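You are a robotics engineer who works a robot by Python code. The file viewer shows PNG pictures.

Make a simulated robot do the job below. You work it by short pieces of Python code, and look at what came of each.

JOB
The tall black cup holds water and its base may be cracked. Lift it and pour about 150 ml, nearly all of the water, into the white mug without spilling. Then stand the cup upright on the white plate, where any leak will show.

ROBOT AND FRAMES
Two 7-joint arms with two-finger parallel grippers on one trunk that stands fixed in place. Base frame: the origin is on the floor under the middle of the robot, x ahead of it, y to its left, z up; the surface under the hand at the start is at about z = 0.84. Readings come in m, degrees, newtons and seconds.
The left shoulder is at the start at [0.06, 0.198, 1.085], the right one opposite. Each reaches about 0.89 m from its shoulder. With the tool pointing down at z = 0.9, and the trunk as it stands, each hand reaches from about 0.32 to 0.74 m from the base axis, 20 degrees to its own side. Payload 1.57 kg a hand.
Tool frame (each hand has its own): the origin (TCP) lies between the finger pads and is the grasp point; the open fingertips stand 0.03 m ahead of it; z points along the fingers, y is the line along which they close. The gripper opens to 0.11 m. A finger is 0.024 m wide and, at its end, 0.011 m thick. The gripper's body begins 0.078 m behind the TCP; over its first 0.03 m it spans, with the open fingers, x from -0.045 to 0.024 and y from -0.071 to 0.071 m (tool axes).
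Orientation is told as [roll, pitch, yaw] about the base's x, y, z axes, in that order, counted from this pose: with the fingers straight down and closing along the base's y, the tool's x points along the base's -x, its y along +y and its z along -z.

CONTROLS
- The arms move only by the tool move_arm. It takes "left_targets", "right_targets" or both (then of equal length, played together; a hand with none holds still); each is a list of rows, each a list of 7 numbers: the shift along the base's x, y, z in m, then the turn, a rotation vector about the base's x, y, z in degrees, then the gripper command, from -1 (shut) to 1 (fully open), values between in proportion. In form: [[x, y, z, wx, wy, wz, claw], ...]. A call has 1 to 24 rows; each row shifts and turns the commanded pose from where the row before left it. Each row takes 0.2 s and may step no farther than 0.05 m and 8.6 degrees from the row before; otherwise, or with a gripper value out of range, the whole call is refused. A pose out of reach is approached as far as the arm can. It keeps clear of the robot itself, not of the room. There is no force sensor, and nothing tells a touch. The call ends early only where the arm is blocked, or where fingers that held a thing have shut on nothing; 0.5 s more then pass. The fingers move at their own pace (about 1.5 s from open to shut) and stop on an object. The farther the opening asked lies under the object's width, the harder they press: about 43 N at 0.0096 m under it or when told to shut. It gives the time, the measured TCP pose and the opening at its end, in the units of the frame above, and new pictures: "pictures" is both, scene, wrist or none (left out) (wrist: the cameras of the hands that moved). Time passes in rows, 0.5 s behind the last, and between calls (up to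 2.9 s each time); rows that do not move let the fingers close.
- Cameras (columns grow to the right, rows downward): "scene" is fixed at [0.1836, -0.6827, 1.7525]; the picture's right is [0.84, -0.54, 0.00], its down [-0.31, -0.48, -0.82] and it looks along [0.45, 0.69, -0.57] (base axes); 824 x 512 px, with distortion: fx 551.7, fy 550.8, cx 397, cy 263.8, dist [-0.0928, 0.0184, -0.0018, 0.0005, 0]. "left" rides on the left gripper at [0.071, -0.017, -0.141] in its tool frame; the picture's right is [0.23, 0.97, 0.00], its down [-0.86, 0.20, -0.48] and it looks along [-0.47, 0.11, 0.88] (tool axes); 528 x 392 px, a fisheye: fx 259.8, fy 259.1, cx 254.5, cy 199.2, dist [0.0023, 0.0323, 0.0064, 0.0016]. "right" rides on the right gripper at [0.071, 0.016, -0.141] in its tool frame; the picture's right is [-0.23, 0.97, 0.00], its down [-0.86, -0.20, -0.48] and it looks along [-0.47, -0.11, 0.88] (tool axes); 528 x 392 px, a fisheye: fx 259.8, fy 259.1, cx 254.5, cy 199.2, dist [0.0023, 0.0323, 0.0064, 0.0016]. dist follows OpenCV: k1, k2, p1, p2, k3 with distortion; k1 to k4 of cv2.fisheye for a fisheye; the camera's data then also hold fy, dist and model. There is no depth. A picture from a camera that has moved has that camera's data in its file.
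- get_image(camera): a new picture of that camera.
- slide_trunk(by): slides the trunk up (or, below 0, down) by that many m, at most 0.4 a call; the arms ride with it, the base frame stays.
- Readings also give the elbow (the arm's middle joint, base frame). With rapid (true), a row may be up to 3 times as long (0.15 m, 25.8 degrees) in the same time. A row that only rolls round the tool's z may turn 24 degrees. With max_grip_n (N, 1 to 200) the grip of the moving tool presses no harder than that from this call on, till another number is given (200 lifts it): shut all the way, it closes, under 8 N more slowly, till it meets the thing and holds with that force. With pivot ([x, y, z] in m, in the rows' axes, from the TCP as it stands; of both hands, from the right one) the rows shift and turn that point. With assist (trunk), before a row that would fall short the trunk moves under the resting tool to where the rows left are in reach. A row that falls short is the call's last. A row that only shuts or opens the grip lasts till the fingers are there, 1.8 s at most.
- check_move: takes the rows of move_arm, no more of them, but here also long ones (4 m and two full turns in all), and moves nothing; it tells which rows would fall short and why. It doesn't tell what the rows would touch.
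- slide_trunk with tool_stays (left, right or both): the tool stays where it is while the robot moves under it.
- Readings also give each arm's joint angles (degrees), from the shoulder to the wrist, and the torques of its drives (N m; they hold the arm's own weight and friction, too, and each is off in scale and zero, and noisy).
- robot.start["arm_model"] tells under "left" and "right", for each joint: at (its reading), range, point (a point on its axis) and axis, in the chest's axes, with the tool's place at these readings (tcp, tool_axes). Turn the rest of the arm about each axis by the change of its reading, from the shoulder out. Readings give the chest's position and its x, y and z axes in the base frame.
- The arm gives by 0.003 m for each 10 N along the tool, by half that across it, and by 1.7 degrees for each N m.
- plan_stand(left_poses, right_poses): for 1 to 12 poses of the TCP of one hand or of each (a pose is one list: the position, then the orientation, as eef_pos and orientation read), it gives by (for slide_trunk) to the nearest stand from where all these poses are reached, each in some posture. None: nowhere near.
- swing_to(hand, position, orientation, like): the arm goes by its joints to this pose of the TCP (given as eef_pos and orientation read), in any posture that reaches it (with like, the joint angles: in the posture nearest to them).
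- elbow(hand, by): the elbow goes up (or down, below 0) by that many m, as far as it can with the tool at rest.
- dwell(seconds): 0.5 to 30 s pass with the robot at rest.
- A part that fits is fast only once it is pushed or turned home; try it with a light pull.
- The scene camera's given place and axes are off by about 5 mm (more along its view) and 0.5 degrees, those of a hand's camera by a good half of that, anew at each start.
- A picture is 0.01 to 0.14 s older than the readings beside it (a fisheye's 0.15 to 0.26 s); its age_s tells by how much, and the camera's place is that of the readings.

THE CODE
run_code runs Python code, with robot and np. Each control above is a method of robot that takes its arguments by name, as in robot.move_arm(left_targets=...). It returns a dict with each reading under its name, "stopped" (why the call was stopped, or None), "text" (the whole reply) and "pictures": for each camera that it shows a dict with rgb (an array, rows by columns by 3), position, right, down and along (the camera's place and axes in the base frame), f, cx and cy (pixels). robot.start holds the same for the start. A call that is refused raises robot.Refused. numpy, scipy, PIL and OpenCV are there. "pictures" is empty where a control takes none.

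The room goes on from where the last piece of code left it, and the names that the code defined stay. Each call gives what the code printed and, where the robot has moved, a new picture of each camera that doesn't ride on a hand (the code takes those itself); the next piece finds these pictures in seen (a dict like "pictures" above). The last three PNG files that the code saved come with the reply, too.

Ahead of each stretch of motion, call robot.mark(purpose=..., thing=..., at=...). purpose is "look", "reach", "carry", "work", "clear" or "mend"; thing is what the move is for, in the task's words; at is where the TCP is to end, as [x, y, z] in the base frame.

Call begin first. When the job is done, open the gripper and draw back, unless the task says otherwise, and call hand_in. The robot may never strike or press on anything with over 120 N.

Request:
begin()

```text
The code runs in /workdir/runs/start0.
clock: 0.0
left_eef_pos: [0.549, 0.1975, 1.0856]
left_orientation: [-0.1, 0.1, 0.1]
left_finger_gap: 0.1098
left_joint angles: [-35.9, 28.2, -37.6, 78.1, -3.3, 79.3, 2.3]
left_joint torques: [-5.15, -11.02, -0.33, -6.59, -0.14, -0.11, 0.12]
left_elbow: [0.2112, 0.2092, 1.3556]
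right_eef_pos: [0.4335, -0.1984, 1.0853]
right_orientation: [0.0, 0.0, -0.1]
right_finger_gap: 0.11
right_joint angles: [-28.3, 3.2, -16.1, 106.1, -19.4, 75.9, 17.8]
right_joint torques: [-3.46, -6.32, 2.43, -7.33, -0.03, 0.02, -0.03]
right_elbow: [0.1103, -0.2861, 1.378]
trunk travel left (down, up): [-0.533, 0.057]
chest position: [0.0012, 0.0005, 1.0847]
chest axes: [[1.0, 0.0, -0.0016], [0.0, 1.0, 0.0002], [0.0016, -0.0002, 1.0]]
at 0 s; pictures: scene
```

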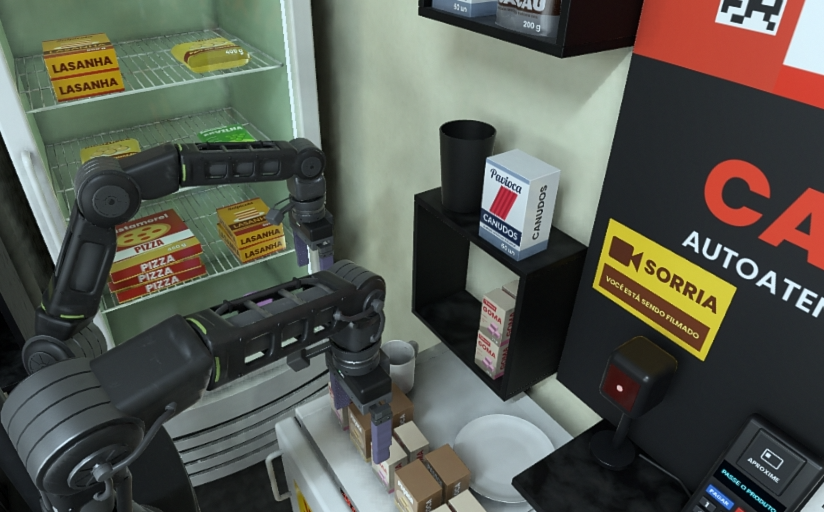

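```python
from PIL import Image
import cv2
print(robot.start.keys())
print(robot.start['arm_model'])
P={}
for c in ['scene','left','right']:
    r=robot.get_image(camera=c)
    p=r['pictures'][c]; P[c]=p
    print(c,{k:v for k,v in p.items() if k!='rgb'})
    im=Image.fromarray(p['rgb']); im=im.resize((im.width*2,im.height*2),Image.LANCZOS); im.save(c+'.png')
```

```text
dict_keys(['stopped', 'text', 'clock', 'left_eef_pos', 'left_orientation', 'left_finger_gap', 'left_joint angles', 'left_joint torques', 'left_elbow', 'right_eef_pos', 'right_orientation', 'right_finger_gap', 'right_joint angles', 'right_joint torques', 'right_elbow', 'trunk travel left (down, up)', 'chest position', 'chest axes', 'pictures', 'arm_model'])
{'left': {'at': [-35.92, 28.21, -37.65, 78.15, -3.33, 79.35, 2.25], 'range': [[-129.0, 129.0], [-84.0, 118.0], [-147.0, 147.0], [2.0, 147.0], [-164.0, 164.0], [-81.0, 81.0], [-172.0, 172.0]], 'point': [[0.0585, 0.1436, -0.1503], [0.0583, 0.1986, 0.0003], [0.0935, 0.2025, 0.0856], [0.2091, 0.2097, 0.271], [0.3211, 0.2074, 0.287], [0.5449, 0.1987, 0.2456], [0.5451, 0.1987, 0.1756]], 'axis': [[-0.0015, 0.3431, 0.9393], [0.587, 0.7607, -0.2769], [-0.3814, -0.0418, -0.9235], [0.0286, 0.998, -0.057], [-0.9826, 0.0386, 0.1817], [0.0392, 0.9992, 0.0001], [-0.0032, 0.0, 1.0]], 'slides': [False, False, False, False, False, False, False], 'tcp': [0.5457, 0.1986, 0.0026], 'tool_axes': [[-1.0, -0.0001, -0.0032], [-0.0001, 1.0, 0.0], [0.0032, 0.0, -1.0]]}, 'right': {'at': [-28.29, 3.22, -16.07, 106.09, -19.39, 75.94, 17.79], 'range': [[-129.0, 129.0], [-84.0, 118.0], [-147.0, 147.0], [2.0, 147.0], [-164.0, 164.0], [-81.0, 81.0], [-172.0, 172.0]], 'point': [[0.0585, -0.1433, -0.1502], [0.0583, -0.1982, 0.0004], [0.0627, -0.2276, 0.0879], [0.1083, -0.2881, 0.2929], [0.2188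, -0.2652, 0.3002], [0.4294, -0.1978, 0.2455], [0.4296, -0.1979, 0.1755]], 'axis': [[0.0015, 0.3427, -0.9394], [-0.4744, 0.8272, 0.3011], [0.048, -0.3172, 0.9472], [-0.2124, 0.9233, 0.32], [0.9245, 0.296, -0.2404], [-0.3055, 0.9522, -0.0024], [0.0032, -0.0014, -1.0]], 'slides': [False, False, False, False, False, False, False], 'tcp': [0.4302, -0.1982, 0.0025], 'tool_axes': [[-1.0, 0.0, -0.0032], [0.0, 1.0, -0.0014], [0.0032, -0.0014, -1.0]]}}
scene {'position': array([ 0.1836, -0.6827,  1.7525]), 'right': array([ 0.8396, -0.5433,  0.    ]), 'down': array([-0.3105, -0.4799, -0.8206]), 'along': array([ 0.4458,  0.6889, -0.5715]), 'f': 551.7, 'cx': 397.0, 'cy': 263.8, 'fy': 550.8, 'dist': array([-0.0928,  0.0184, -0.0018,  0.0005,  0.    ]), 'model': 'radial', 'age_s': 0.095}
left {'position': array([0.4768, 0.1821, 1.2255]), 'right': array([-2.270e-01,  9.739e-01,  6.000e-04]), 'down': array([0.8554, 0.1991, 0.4783]), 'along': array([ 0.4657,  0.109 , -0.8782]), 'f': 259.8, 'cx': 254.5, 'cy': 199.2, 'fy': 259.1, 'dist': array([0.0023, 0.0323, 0.0064, 0.0016]), 'model': 'fisheye', 'age_s': 0.218}
right {'position': array([ 0.3629, -0.1817,  1.2269]), 'right': array([ 0.2276,  0.9737, -0.0018]), 'down': array([ 0.8553, -0.1991,  0.4783]), 'along': array([ 0.4654, -0.1104, -0.8782]), 'f': 259.8, 'cx': 254.5, 'cy': 199.2, 'fy': 259.1, 'dist': array([0.0023, 0.0323, 0.0064, 0.0016]), 'model': 'fisheye', 'age_s': 0.238}
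at 0 s; pictures: scene.png, left.png, right.png
```

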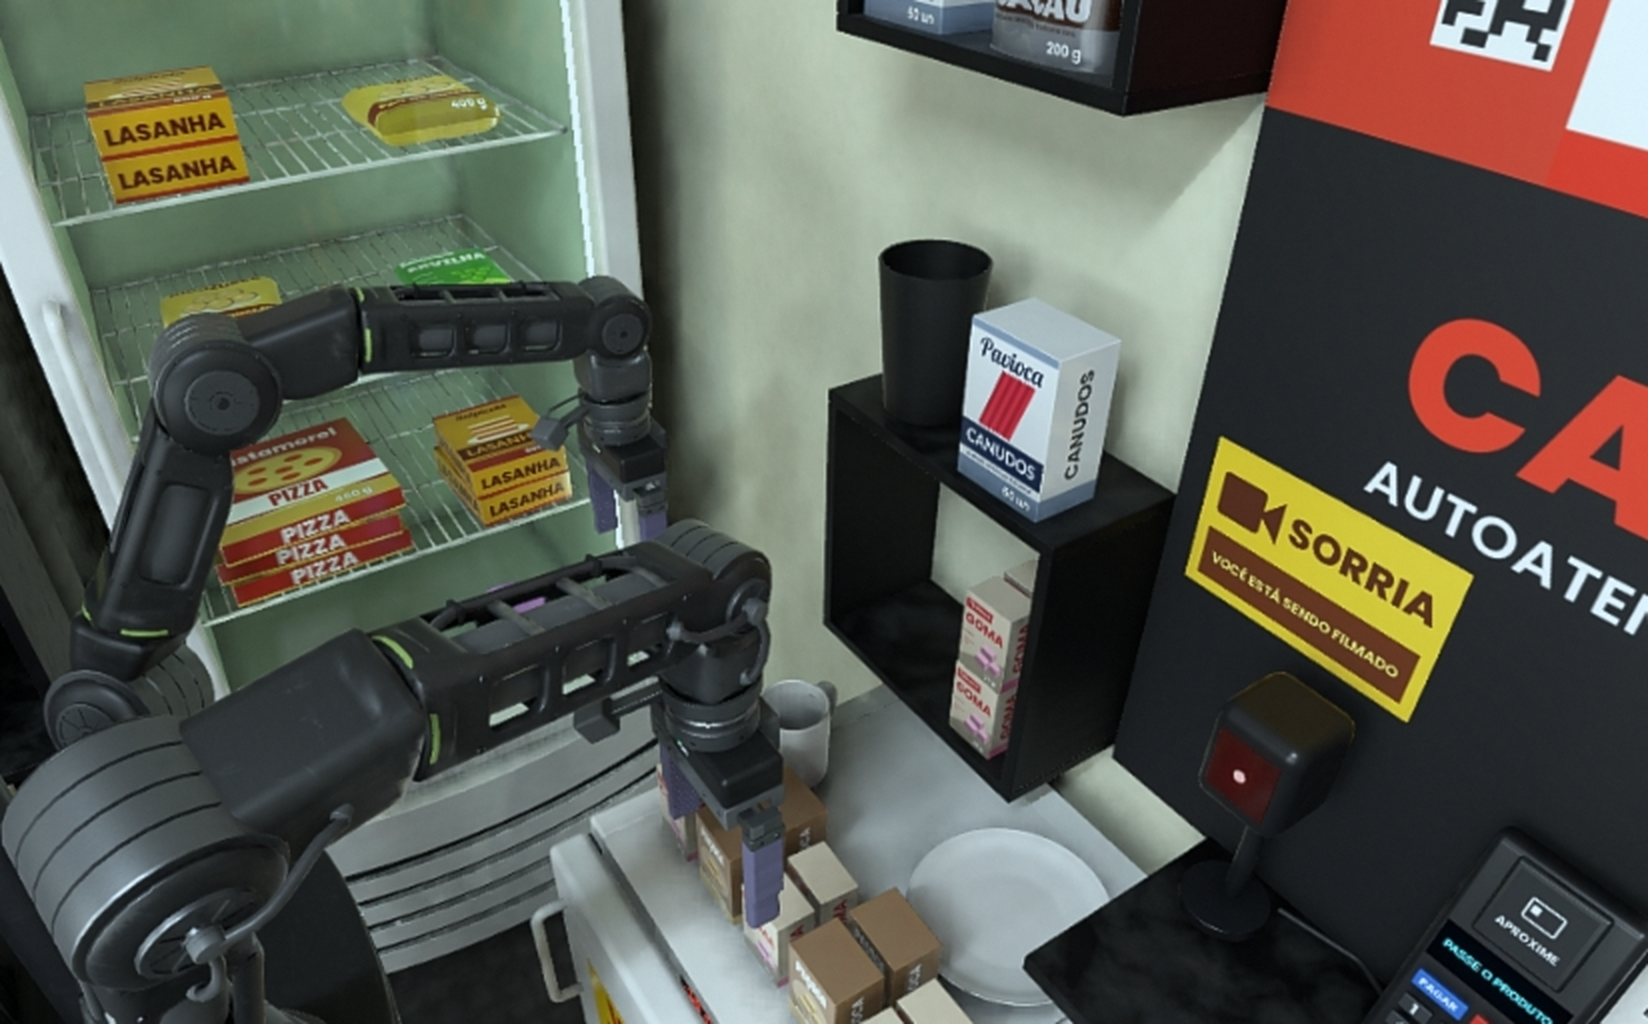

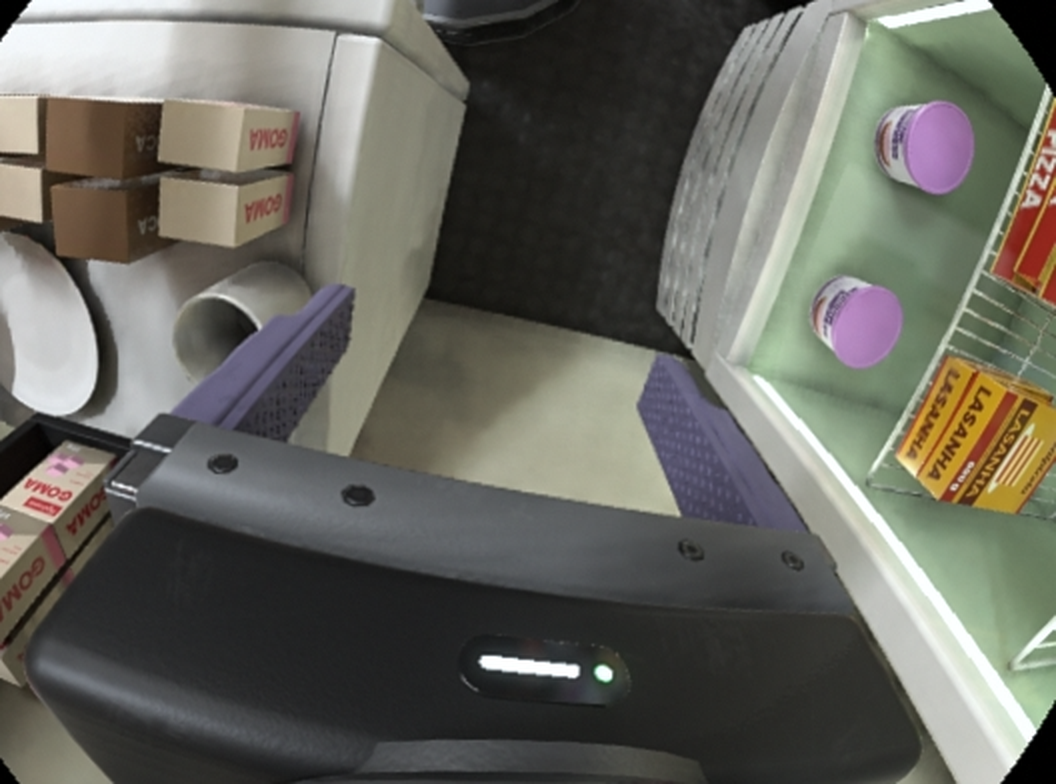

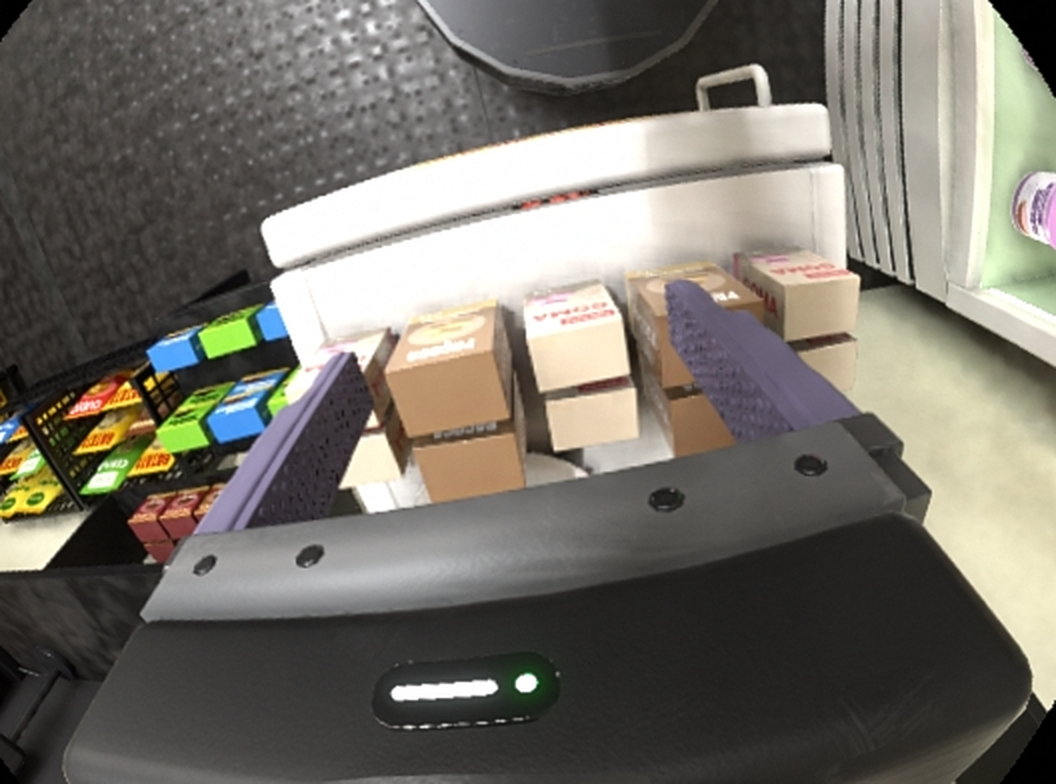

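```python
def ray(p,u,v):
    K=np.array([[p['f'],0,p['cx']],[0,p['fy'],p['cy']],[0,0,1.]])
    pt=np.array([[[u,v]]],float)
    if p['model']=='fisheye': n=cv2.fisheye.undistortPoints(pt,K,np.array(p['dist'],float))[0,0]
    else: n=cv2.undistortPointsIter(pt,K,np.array(p['dist'],float),None,None,(3,50,1e-9))[0,0]
    d=n[0]*p['right']+n[1]*p['down']+p['along']
    return np.array(p['position']),d/np.linalg.norm(d)
def proj(p,X):
    X=np.atleast_2d(np.array(X,float))-p['position']
    c=np.stack([X@p['right'],X@p['down'],X@p['along']],1)
    K=np.array([[p['f'],0,p['cx']],[0,p['fy'],p['cy']],[0,0,1.]])
    if p['model']=='fisheye':
        r=np.hypot(c[:,0],c[:,1]); th=np.arctan2(r,c[:,2]); k=p['dist']
        td=th*(1+k[0]*th**2+k[1]*th**4+k[2]*th**6+k[3]*th**8)
        return np.stack([p['f']*td*c[:,0]/r+p['cx'],p['fy']*td*c[:,1]/r+p['cy']],1)
    return cv2.projectPoints(c,np.zeros(3),np.zeros(3),K,np.array(p['dist'],float))[0][:,0]
def onz(p,u,v,z):
    o,d=ray(p,u,v); return o+d*(z-o[2])/d[2]
def onax(p,u,v,ax,val):
    o,d=ray(p,u,v); return o+d*(val-o[ax])/d[ax]
def tri(*obs):
    A=np.zeros((3,3));b=np.zeros(3);R=[]
    for p,u,v in obs:
        o,d=ray(p,u,v);M=np.eye(3)-np.outer(d,d);A+=M;b+=M@o;R.append((o,M))
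    X=np.linalg.solve(A,b); return X,[round(float(np.linalg.norm(M@(X-o))),4) for o,M in R]
from PIL import ImageDraw
def crop(p,box,s,name,gamma=1.0,pts=None,grid=10):
    a=p['rgb'].astype(float)/255; a=(a**gamma*255).astype(np.uint8)
    im=Image.fromarray(a).crop(box); im=im.resize((im.width*s,im.height*s),Image.BICUBIC)
    d=ImageDraw.Draw(im)
    if grid:
      for u in range((box[0]//grid+1)*grid,box[2],grid):
        x=(u-box[0]+.5)*s; d.line([(x,0),(x,6)],fill=(255,255,0)); d.text((x+1,6),str(u),fill=(255,255,0))
      for v in range((box[1]//grid+1)*grid,box[3],grid):
        y=(v-box[1]+.5)*s; d.line([(0,y),(6,y)],fill=(255,255,0)); d.text((7,y-4),str(v),fill=(255,255,0))
    if pts is not None:
        for q in pts:
            x=(q[0]-box[0]+.5)*s;y=(q[1]-box[1]+.5)*s; d.ellipse([x-1.2,y-1.2,x+1.2,y+1.2],fill=(255,0,0))
    im.save(name)
np.set_printoptions(precision=4,suppress=True)
crop(P['scene'],(400,100,600,280),6,'a.png',0.5)
crop(P['scene'],(320,320,580,512),5,'b.png',0.9)
crop(P['left'],(0,30,200,250),5,'c.png',0.9)
```

```text
at 0 s; pictures: a.png, b.png, c.png
```

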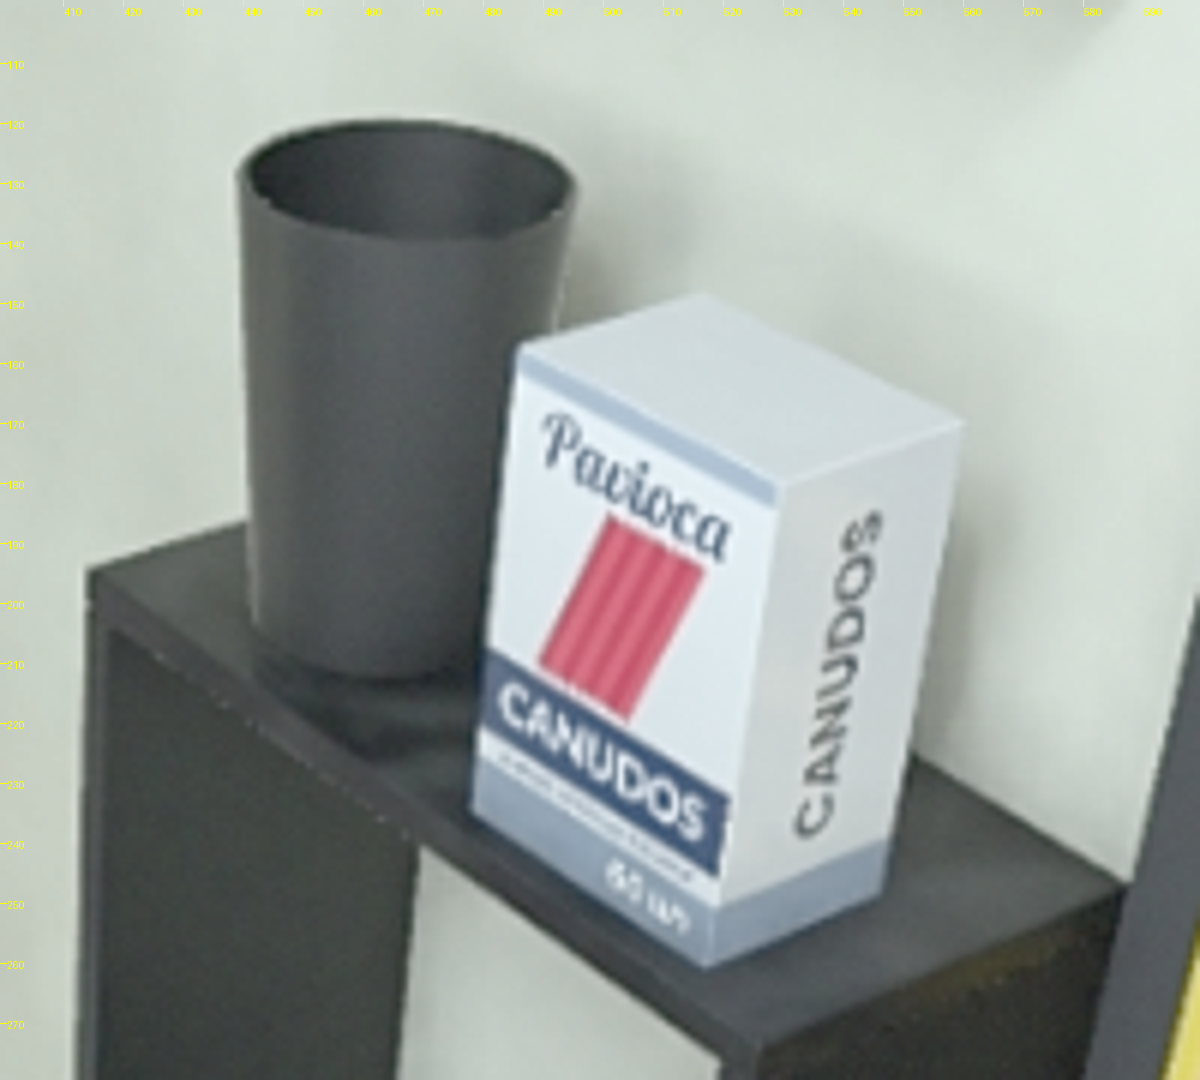

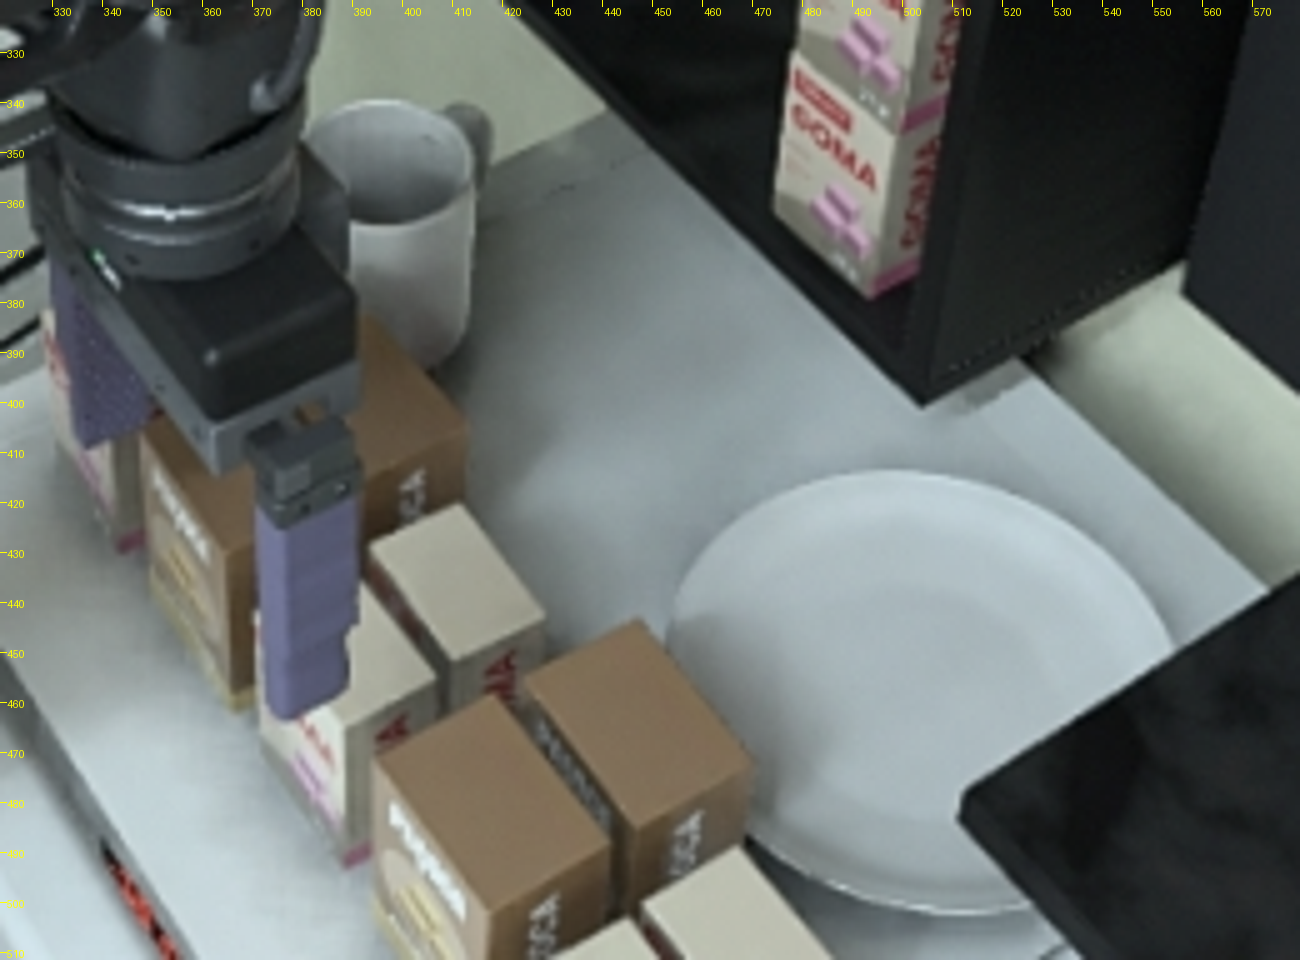

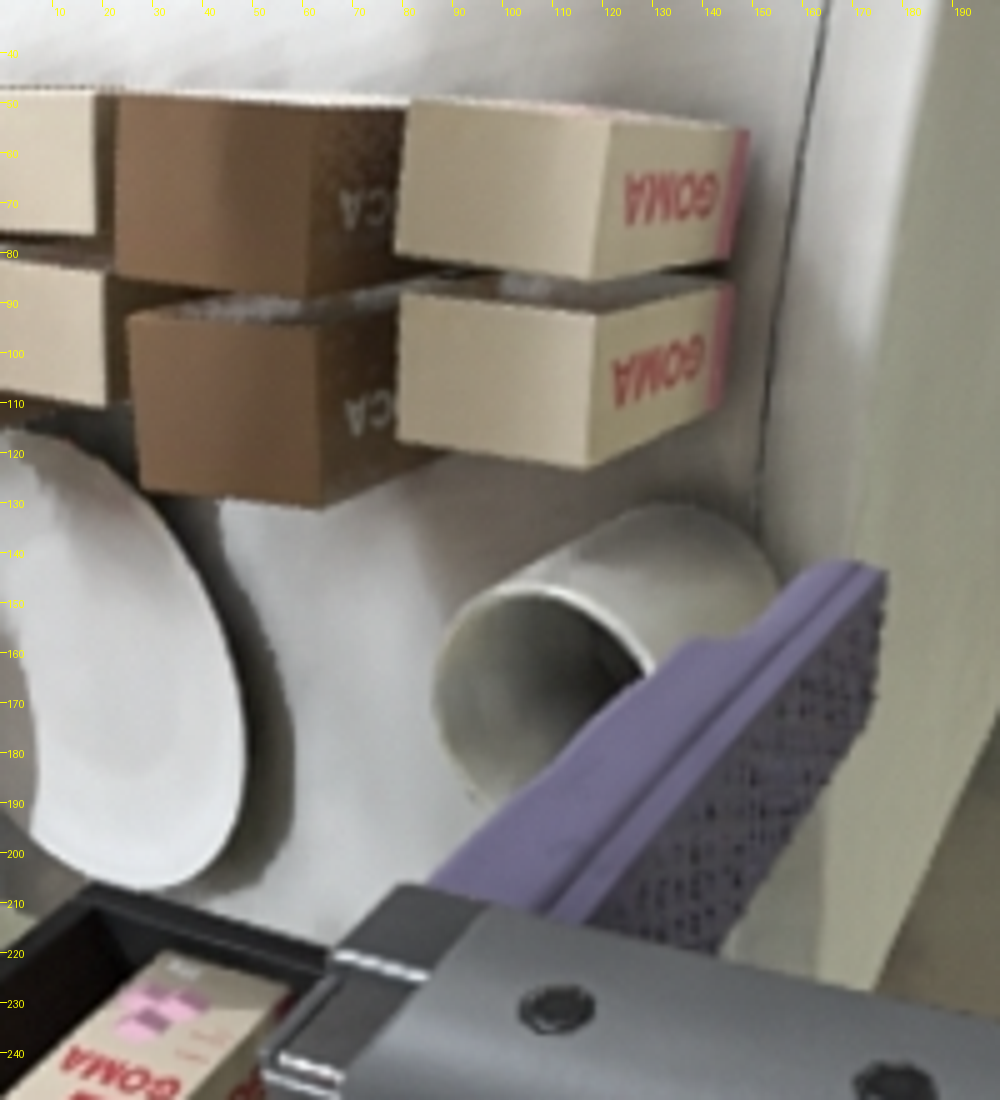

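```python
S,L,Rr=P['scene'],P['left'],P['right']
print('shelf bottom front right',tri((S,503.8,400.5),(L,18,206)))
print('goma r',tri((S,493.5,379),(L,31,220)))
print('goma l',tri((S,474.5,361.5),(L,57,226)))
print('box beige rear-left far corner',tri((S,411.5,420),(L,20.5,110.8)))
print('box beige rear-left near corner',tri((S,393.5,428),(L,20.3,83.3)))
print('box brown rear right far corner',tri((S,412.5,403),(L,27.5,127.3)))
print('beige R',tri((S,411.5,420),(L,20.5,110.8),(Rr,318.5,217.5)))
print('beige R2',tri((S,428.3,442),(Rr,277,224.5)))
from scipy.optimize import least_squares
def circ(c,r,n=360):
    t=np.linspace(0,2*np.pi,n,endpoint=False); return np.stack([c[0]+r*np.cos(t),c[1]+r*np.sin(t),c[2]+0*t],1)
def fitc(obs,x0):
    def f(x):
        out=[]
        for p,pts in obs:
            for u,v in pts:
                X=onz(p,u,v,x[2]); out.append(np.hypot(*(X[:2]-x[:2]))-x[3])
        return np.array(out)
    r=least_squares(f,x0); return r.x,np.round(r.fun,4)
def cv(pts,box,s): return [(box[0]+x/s-.5,box[1]+y/s-.5) for x,y in pts]
mugS=cv([(310,125),(340,106),(385,99),(430,108),(462,132),(474,165),(464,195),(435,217),(395,227),(355,224)],(320,320),5)
mugL=cv([(655,668),(630,628),(590,598),(540,584),(490,590),(450,622),(432,680),(440,745),(470,795)],(0,30),5)
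print('mug',fitc([(S,mugS),(L,mugL)],[.55,0,.93,.04]))
plS=cv([(667,640),(680,580),(730,520),(800,483),(890,469),(980,482),(1060,520),(1130,578),(1170,645),(760,842),(830,886),(900,908),(970,915),(1020,911)],(320,320),5)
plL=cv([(20,428),(80,447),(140,495),(190,565),(228,650),(246,740),(240,815),(205,870),(150,889),(90,878),(40,845)],(0,30),5)
print('plate',fitc([(S,plS),(L,plL)],[.6,-.2,.86,.1]))
```

```text
shelf bottom front right (array([ 0.7467, -0.1926,  0.9274]), [0.0014, 0.0014])
goma r (array([ 0.756 , -0.1485,  0.9427]), [0.0018, 0.0018])
goma l (array([ 0.7547, -0.0896,  0.9414]), [0.0032, 0.0032])
box beige rear-left far corner (array([ 0.5676, -0.1378,  0.9345]), [0.0006, 0.0006])
box beige rear-left near corner (array([ 0.5289, -0.1352,  0.9343]), [0.0013, 0.0013])
box brown rear right far corner (array([ 0.5863, -0.1133,  0.9464]), [0.0006, 0.0006])
beige R (array([ 0.5673, -0.1387,  0.9338]), [0.0016, 0.0003, 0.0015])
beige R2 (array([ 0.5633, -0.1972,  0.9364]), [0.0013, 0.0013])
mug (array([-0.2066, -0.0362,  1.3228,  0.6926]), array([-0.0193, -0.0115, -0.001 ,  0.0084,  0.014 ,  0.0146,  0.0107,
        0.0034, -0.0057, -0.0141, -0.0039,  0.0001,  0.0035,  0.0059,
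        0.0067,  0.0051,  0.0004, -0.0058, -0.0114]))
plate (array([ 0.7001, -0.2574,  0.8655,  0.0995]), array([-0.0024,  0.    ,  0.0007,  0.0011,  0.0016,  0.0018,  0.0004,
        0.0005, -0.0005, -0.0012, -0.0001,  0.0002,  0.0009,  0.0017,
        0.0002,  0.0002,  0.0002, -0.0003, -0.0001, -0.    ,  0.0001,
       -0.001 , -0.0017, -0.0004, -0.0017]))
at 0 s; pictures: none, as the robot has not moved
```

```python
print(tri((S,397,352),(L,109,172)))
print('mug',fitc([(S,mugS),(L,mugL)],[.63,0.0,.94,.04]))
# shelf: front plane x=0.7467
for n,(u,v) in dict(TL=(414,194),TR=(527,273),BL=(411.5,311),BR=(503.8,400.5)).items():
    print(n,onax(S,u,v,0,0.7467), onax(S,u,v,1,-0.1926) if n[1]=='R' else '')
crop(S,(400,180,600,420),5,'a.png',0.45)
crop(S,(400,0,660,100),5,'b.png',0.45)
crop(S,(490,320,720,512),5,'c.png',0.45)
```

```text
(array([0.6357, 0.0215, 0.9411]), [0.004, 0.004])
mug (array([0.6362, 0.0245, 0.9417, 0.0395]), array([-0.0025, -0.0008,  0.0002,  0.0012,  0.001 ,  0.0009,  0.0009,
       -0.0001, -0.0016, -0.0029, -0.001 ,  0.001 ,  0.0015,  0.0014,
        0.0017,  0.0013, -0.0002, -0.0005, -0.0017]))
TL [0.7467 0.1249 1.2375] 
TR [ 0.7467 -0.1964  1.237 ] [ 0.7511 -0.1926  1.2329]
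BL [0.7467 0.1257 0.9333] 
BR [ 0.7467 -0.1934  0.9297] [ 0.7476 -0.1926  0.9284]
at 0 s; pictures: a.png, b.png, c.png
```

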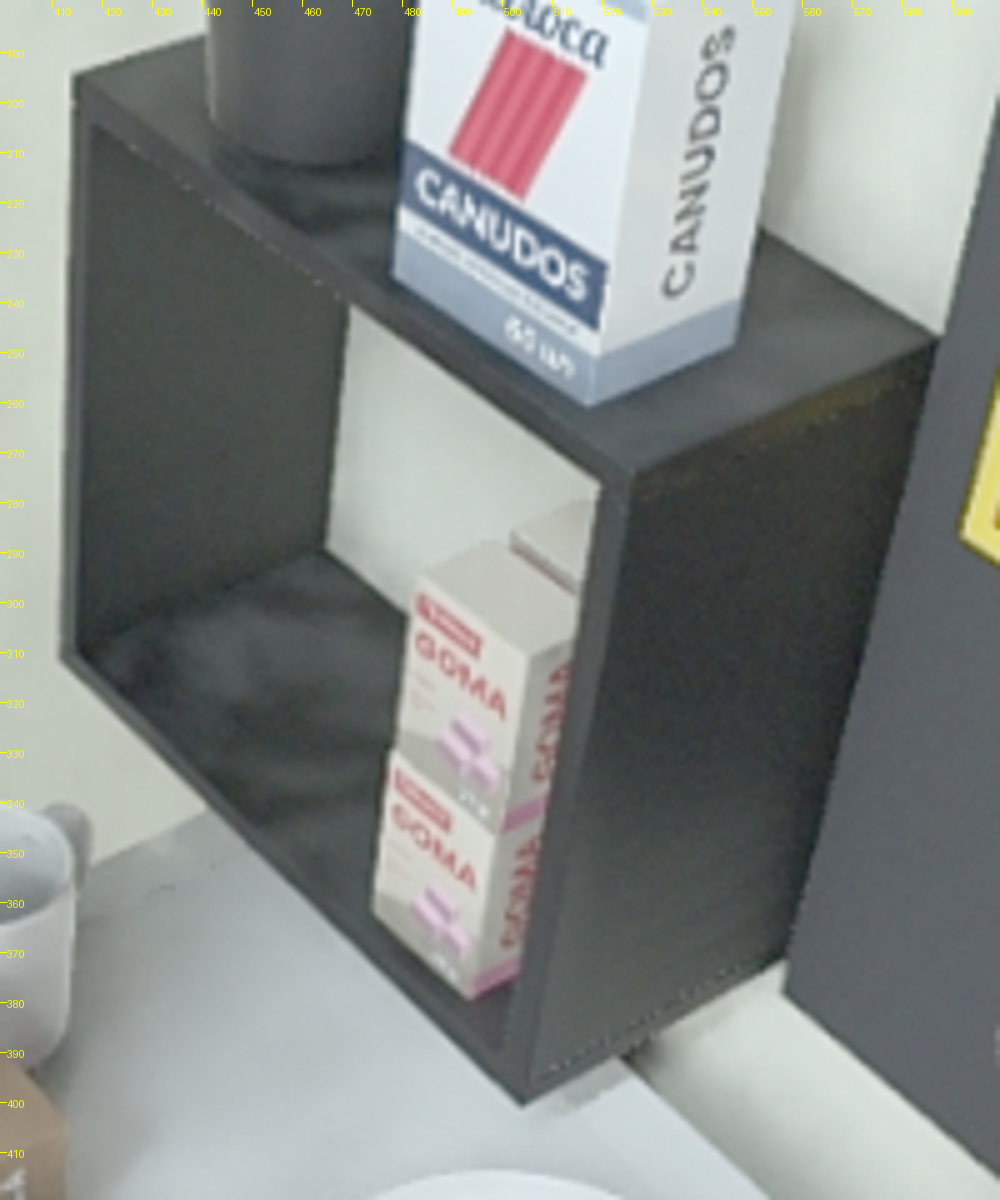

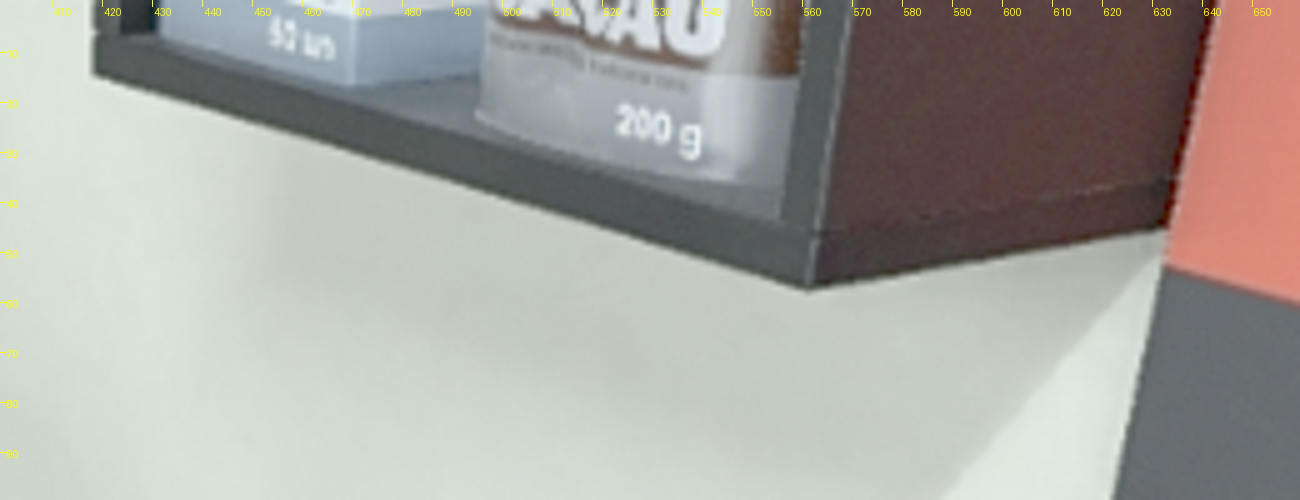

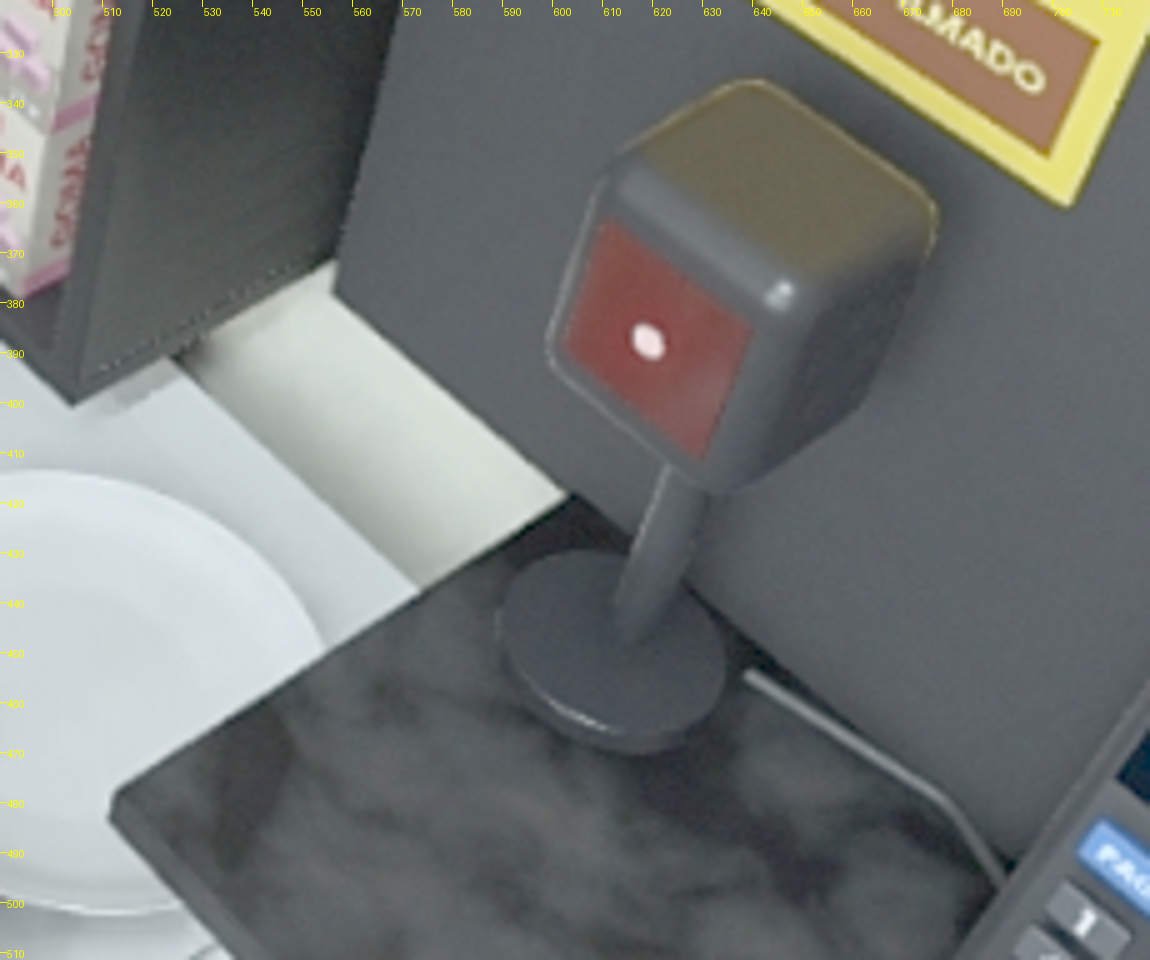

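```python
zs=1.236
print('shelf rear R',onz(S,587,246.5,zs))
print('upper shelf',onax(S,561,57.5,0,.7467),onax(S,418,14,0,.7467))
for n,q in dict(fl=(478.2,234.2),fr=(517.3,260.2),br=(546.5,248)).items(): print('straw',n,onz(S,*q,zs))
print('straw top',onax(S,486,156.5,0,onz(S,478.2,234.2,zs)[0]))
rim=cv([(237,180),(250,158),(290,134),(340,122),(400,118),(460,122),(520,138),(560,160),(577,187),(560,213),(510,234),(440,242),(370,239),(300,223),(255,203)],(400,100),6)
base=cv([(252,625),(275,652),(320,672),(380,681),(430,677),(470,664)],(400,100),6)
def f(x):
    o=[]
    for u,v in rim: X=onz(S,u,v,x[2]); o.append(np.hypot(*(X[:2]-x[:2]))-x[3])
    for u,v in base: X=onz(S,u,v,zs); o.append(np.hypot(*(X[:2]-x[:2]))-x[4])
    return o
r=least_squares(f,[.8,.04,1.39,.045,.035]);print(r.x,r.fun)
cup=r.x
crop(S,(400,100,600,280),6,'a.png',0.5,pts=np.vstack([proj(S,circ([cup[0],cup[1],cup[2]],cup[3],60)),proj(S,circ([cup[0],cup[1],zs],cup[4],60))]))
for xw in (.86,.87,.88,.89):
    k=onax(S,603.5,418,0,xw); print('kiosk',k,onz(S,512.5,478,k[2]), onz(S,611.5,450,k[2]+.01), 'panel corner',onax(S,556,378,0,xw))
print('counter',onz(S,524,391,.84),onz(S,573,437,.84),onz(S,440,341,.84))
print('mug base',onz(L,135,130,.84),onz(S,410,390,.84))
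for q in [(447,443),(470,472),(444,485),(424,455),(467,488.5),(448,499),(419,458),(394,470),(417,501)]: print(q,onz(S,*q,.946),onz(S,*q,.934))
```

```text
shelf rear R [ 0.8915 -0.1952  1.236 ]
upper shelf [ 0.7467 -0.1961  1.5747] [0.7467 0.1231 1.5775]
straw fl [ 0.7578 -0.0612  1.236 ]
straw fr [ 0.7598 -0.1599  1.236 ]
straw br [ 0.8281 -0.16    1.236 ]
straw top [ 0.7578 -0.0619  1.3853]
[0.8068 0.0463 1.3868 0.0508 0.0407] [ 0.001  -0.0016 -0.0017 -0.0007  0.0005  0.0017  0.0006 -0.0002 -0.0003
 -0.0006 -0.0001 -0.0002  0.0003  0.0001  0.0012  0.0001  0.0002  0.0002
  0.0001 -0.0003 -0.0004]
kiosk [ 0.86   -0.3395  0.9476] [ 0.6337 -0.3396  0.9476] [ 0.8079 -0.3992  0.9576] panel corner [ 0.86   -0.2181  0.948 ]
kiosk [ 0.87   -0.3344  0.9357] [ 0.6403 -0.3345  0.9357] [ 0.8172 -0.3949  0.9457] panel corner [ 0.87   -0.2112  0.9361]
kiosk [ 0.88   -0.3294  0.9238] [ 0.647  -0.3294  0.9238] [ 0.8266 -0.3907  0.9338] panel corner [ 0.88   -0.2044  0.9242]
kiosk [ 0.89   -0.3243  0.9119] [ 0.6536 -0.3244  0.9119] [ 0.8359 -0.3864  0.9219] panel corner [ 0.89   -0.1975  0.9123]
counter [ 0.8634 -0.1441  0.84  ] [ 0.8603 -0.2913  0.84  ] [0.805  0.0864 0.84  ]
mug base [0.6012 0.0145 0.84  ] [ 0.6563 -0.0045  0.84  ]
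(447, 443) [ 0.5864 -0.2218  0.946 ] [ 0.5924 -0.215   0.934 ]
(470, 472) [ 0.583  -0.2905  0.946 ] [ 0.5889 -0.2847  0.934 ]
(444, 485) [ 0.5317 -0.2864  0.946 ] [ 0.5369 -0.2806  0.934 ]
(424, 455) [ 0.5381 -0.2203  0.946 ] [ 0.5434 -0.2134  0.934 ]
(467, 488.5) [ 0.5592 -0.3124  0.946 ] [ 0.5648 -0.3069  0.934 ]
(448, 499) [ 0.5218 -0.3106  0.946 ] [ 0.5268 -0.3051  0.934 ]
(419, 458) [ 0.5274 -0.2207  0.946 ] [ 0.5325 -0.2138  0.934 ]
(394, 470) [ 0.4786 -0.2175  0.946 ] [ 0.4829 -0.2106  0.934 ]
(417, 501) [ 0.4781 -0.2863  0.946 ] [ 0.4825 -0.2804  0.934 ]
at 0 s; pictures: a.png
```

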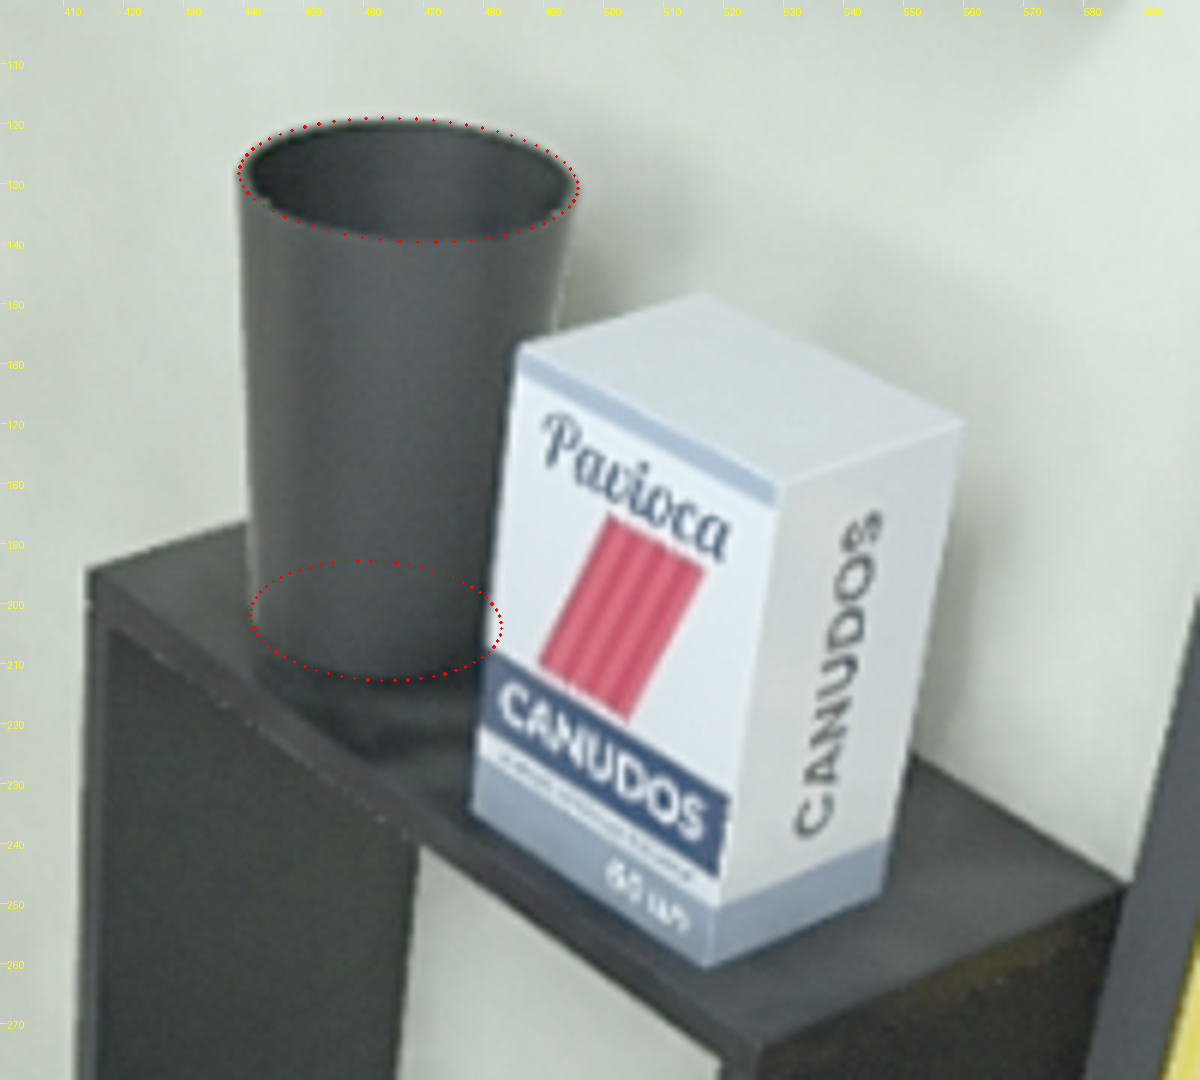

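```python
from scipy.spatial.transform import Rotation as Ro
AM=robot.start['arm_model']
R0=np.diag([-1.,1,-1])
def ori2R(o): return Ro.from_euler('xyz',o,degrees=True).as_matrix()@R0
def R2ori(R): return Ro.from_matrix(R@R0.T).as_euler('xyz',degrees=True)
def rv(v): return Ro.from_rotvec(np.array(v,float),degrees=True).as_matrix()
def fk(h,q,chest=(0.002,0,1.083)):
    m=AM[h];R=np.eye(3);t=np.zeros(3);pts=[]
    for i in range(7):
        a=np.array(m['axis'][i]);a/=np.linalg.norm(a);p=np.array(m['point'][i])
        pts.append(R@p+t+chest)
        Ri=rv(a*(q[i]-m['at'][i])); t=R@(p-Ri@p)+t; R=R@Ri
    return R@np.array(m['tcp'])+t+chest,R@np.array(m['tool_axes']).T,np.array(pts)
def side(yaw,pitch):
    # camera on top
    B=np.array([[0,0,1.],[0,-1,0],[1,0,0]]).T
    return rv([0,0,yaw])@rv([0,pitch,0])@B
def ik(h,p,R,q0,chest,w=1e-5):
    rg=np.array(AM[h]['range'])
    def f(q):
        a,b,_=fk(h,q,chest); return np.r_[a-p,0.2*Ro.from_matrix(b@R.T).as_rotvec(),w*(q-q0)]
    r=least_squares(f,np.clip(q0,rg[:,0]+.1,rg[:,1]-.1),bounds=(rg[:,0],rg[:,1]),max_nfev=100)
    return r.x,np.linalg.norm(r.fun[:6])
for e in (2,10,20,30,40,50):
    q=np.array(AM['right']['at']);q[3]=e;pts=fk('right',q)[2];print(e,np.linalg.norm(pts[5]-pts[1]))
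for h,yaws in (('right',(10,18)),('left',(-10,))):
  for yaw in yaws:
    for pit,hh in ((15,.125),(20,.12),(22,.12),(25,.115)):
        pose=[.807,.046,zs+hh]+list(R2ori(side(yaw,pit)))
        r=robot.plan_stand(**{h+'_poses':[pose]}); print(h,yaw,pit,hh,r['text'])
```

```text
2 0.6440822695131345
10 0.6467703672104775
20 0.6457069668751584
30 0.6397378902707611
40 0.6289088083245706
50 0.6133026011267912
right 10 15 0.125 by: None
right 10 20 0.12 by: None
right 10 22 0.12 by: None
right 10 25 0.115 by: None
right 18 15 0.125 by: None
right 18 20 0.12 by: None
right 18 22 0.12 by: None
right 18 25 0.115 by: None
left -10 15 0.125 by: None
left -10 20 0.12 by: None
left -10 22 0.12 by: None
left -10 25 0.115 by: None
at 0 s; pictures: scene
```

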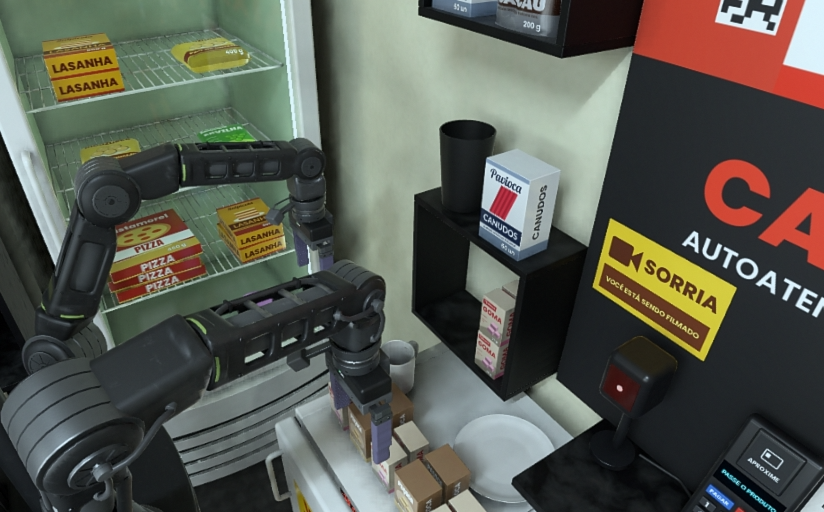

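```python
rng=np.random.default_rng(0)
for h,yaw in (('right',18),('left',-11)):
  for flip in (0,180):
    for pit,hh in ((0,.1),(0,.13),(5,.12),(10,.12),(15,.10),(15,.12),(20,.12)):
        R=side(yaw,pit)@rv([0,0,flip]);p=np.array([.807,.046,zs+hh])
        r=robot.plan_stand(**{h+'_poses':[list(p)+list(R2ori(R))]})
        w=p-R[:,2]*.243; d=np.linalg.norm(w-[.06,.198*(1 if h=='left' else -1),1.141])
        print(h,yaw,flip,pit,hh,r['text'],round(d,3))
```

```text
solution.py:74: UserWarning: Gimbal lock detected. Setting third angle to zero since it is not possible to uniquely determine all angles.
right 18 0 0 0.1 by: 0.0 0.577
right 18 0 0 0.13 by: 0.0 0.588
right 18 0 5 0.12 by: None 0.593
right 18 0 10 0.12 by: None 0.604
right 18 0 15 0.1 by: None 0.608
right 18 0 15 0.12 by: None 0.617
right 18 0 20 0.12 by: None 0.632
right 18 180 0 0.1 by: 0.0 0.577
right 18 180 0 0.13 by: 0.0 0.588
right 18 180 5 0.12 by: None 0.593
right 18 180 10 0.12 by: None 0.604
right 18 180 15 0.1 by: None 0.608
right 18 180 15 0.12 by: None 0.617
right 18 180 20 0.12 by: None 0.632
left -11 0 0 0.1 by: 0.0 0.555
left -11 0 0 0.13 by: 0.0 0.566
left -11 0 5 0.12 by: 0.0 0.571
left -11 0 10 0.12 by: 0.0 0.583
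left -11 0 15 0.1 by: 0.0 0.587
left -11 0 15 0.12 by: None 0.596
left -11 0 20 0.12 by: None 0.612
left -11 180 0 0.1 by: 0.0 0.555
left -11 180 0 0.13 by: 0.0 0.566
left -11 180 5 0.12 by: 0.0 0.571
left -11 180 10 0.12 by: 0.0 0.583
left -11 180 15 0.1 by: 0.0 0.587
left -11 180 15 0.12 by: None 0.596
left -11 180 20 0.12 by: None 0.612
at 0 s; pictures: scene
```

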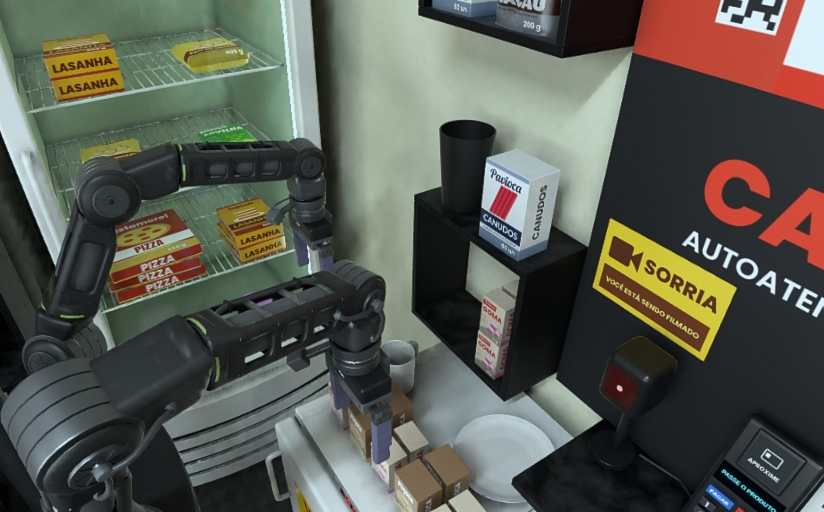

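```python
import warnings; warnings.filterwarnings('ignore')
st=robot.start
def pose(r,h): return np.array(r[h+'_eef_pos']),ori2R(r[h+'_orientation'])
def rows_from(p0,R0_,poses,g):
    out=[]
    for i,(p,R) in enumerate(poses):
        gi=g[i] if hasattr(g,'__len__') else g
        out.append([float(x) for x in np.r_[np.array(p)-p0,Ro.from_matrix(R@R0_.T).as_rotvec(degrees=True),gi]]); p0,R0_=np.array(p),R
    return out
def ypr(yaw,pit,roll): return side(yaw,pit)@rv([0,0,roll])
for h,yaw in (('right',18),('left',-11)):
  p0,Rs=pose(st,h)
  for sg in (1,-1):
    for pit in (10,20):
        Rg=side(yaw,pit);pg=np.array([.807,.046,zs+.12]); pre=pg-.12*np.array([np.cos(np.radians(yaw)),np.sin(np.radians(yaw)),0])
        ps=[(p0+(pre-p0)*s,ypr(yaw*s,90+(pit-90)*s,sg*180*(1-s))) for s in np.linspace(0,1,9)[1:]]+[(pre+(pg-pre)*s,Rg) for s in np.linspace(0,1,7)[1:]]
        r=robot.check_move(**{h+'_targets':rows_from(p0,Rs,ps,1)}); print(h,sg,pit,r['text'],'\n')
```

```text
right 1 10 every row is in reach 

right 1 20 right hand would fall short: row 14 (row 14: joint 7 at its end (1 is at the shoulder); short by 0.017 m and 0.0 degrees; the last pose is in reach with the trunk moved by 0.05 m; with assist the robot looks for a place from which the rows are in reach) 

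right -1 10 every row is in reach 

right -1 20 right hand would fall short: row 14 (row 14: joint 7 at its end (1 is at the shoulder); short by 0.017 m and 0.0 degrees; the last pose is in reach with the trunk moved by 0.05 m; with assist the robot looks for a place from which the rows are in reach) 

left 1 10 every row is in reach 

left 1 20 every row is in reach 

left -1 10 every row is in reach 

left -1 20 every row is in reach
at 0 s; pictures: scene
```

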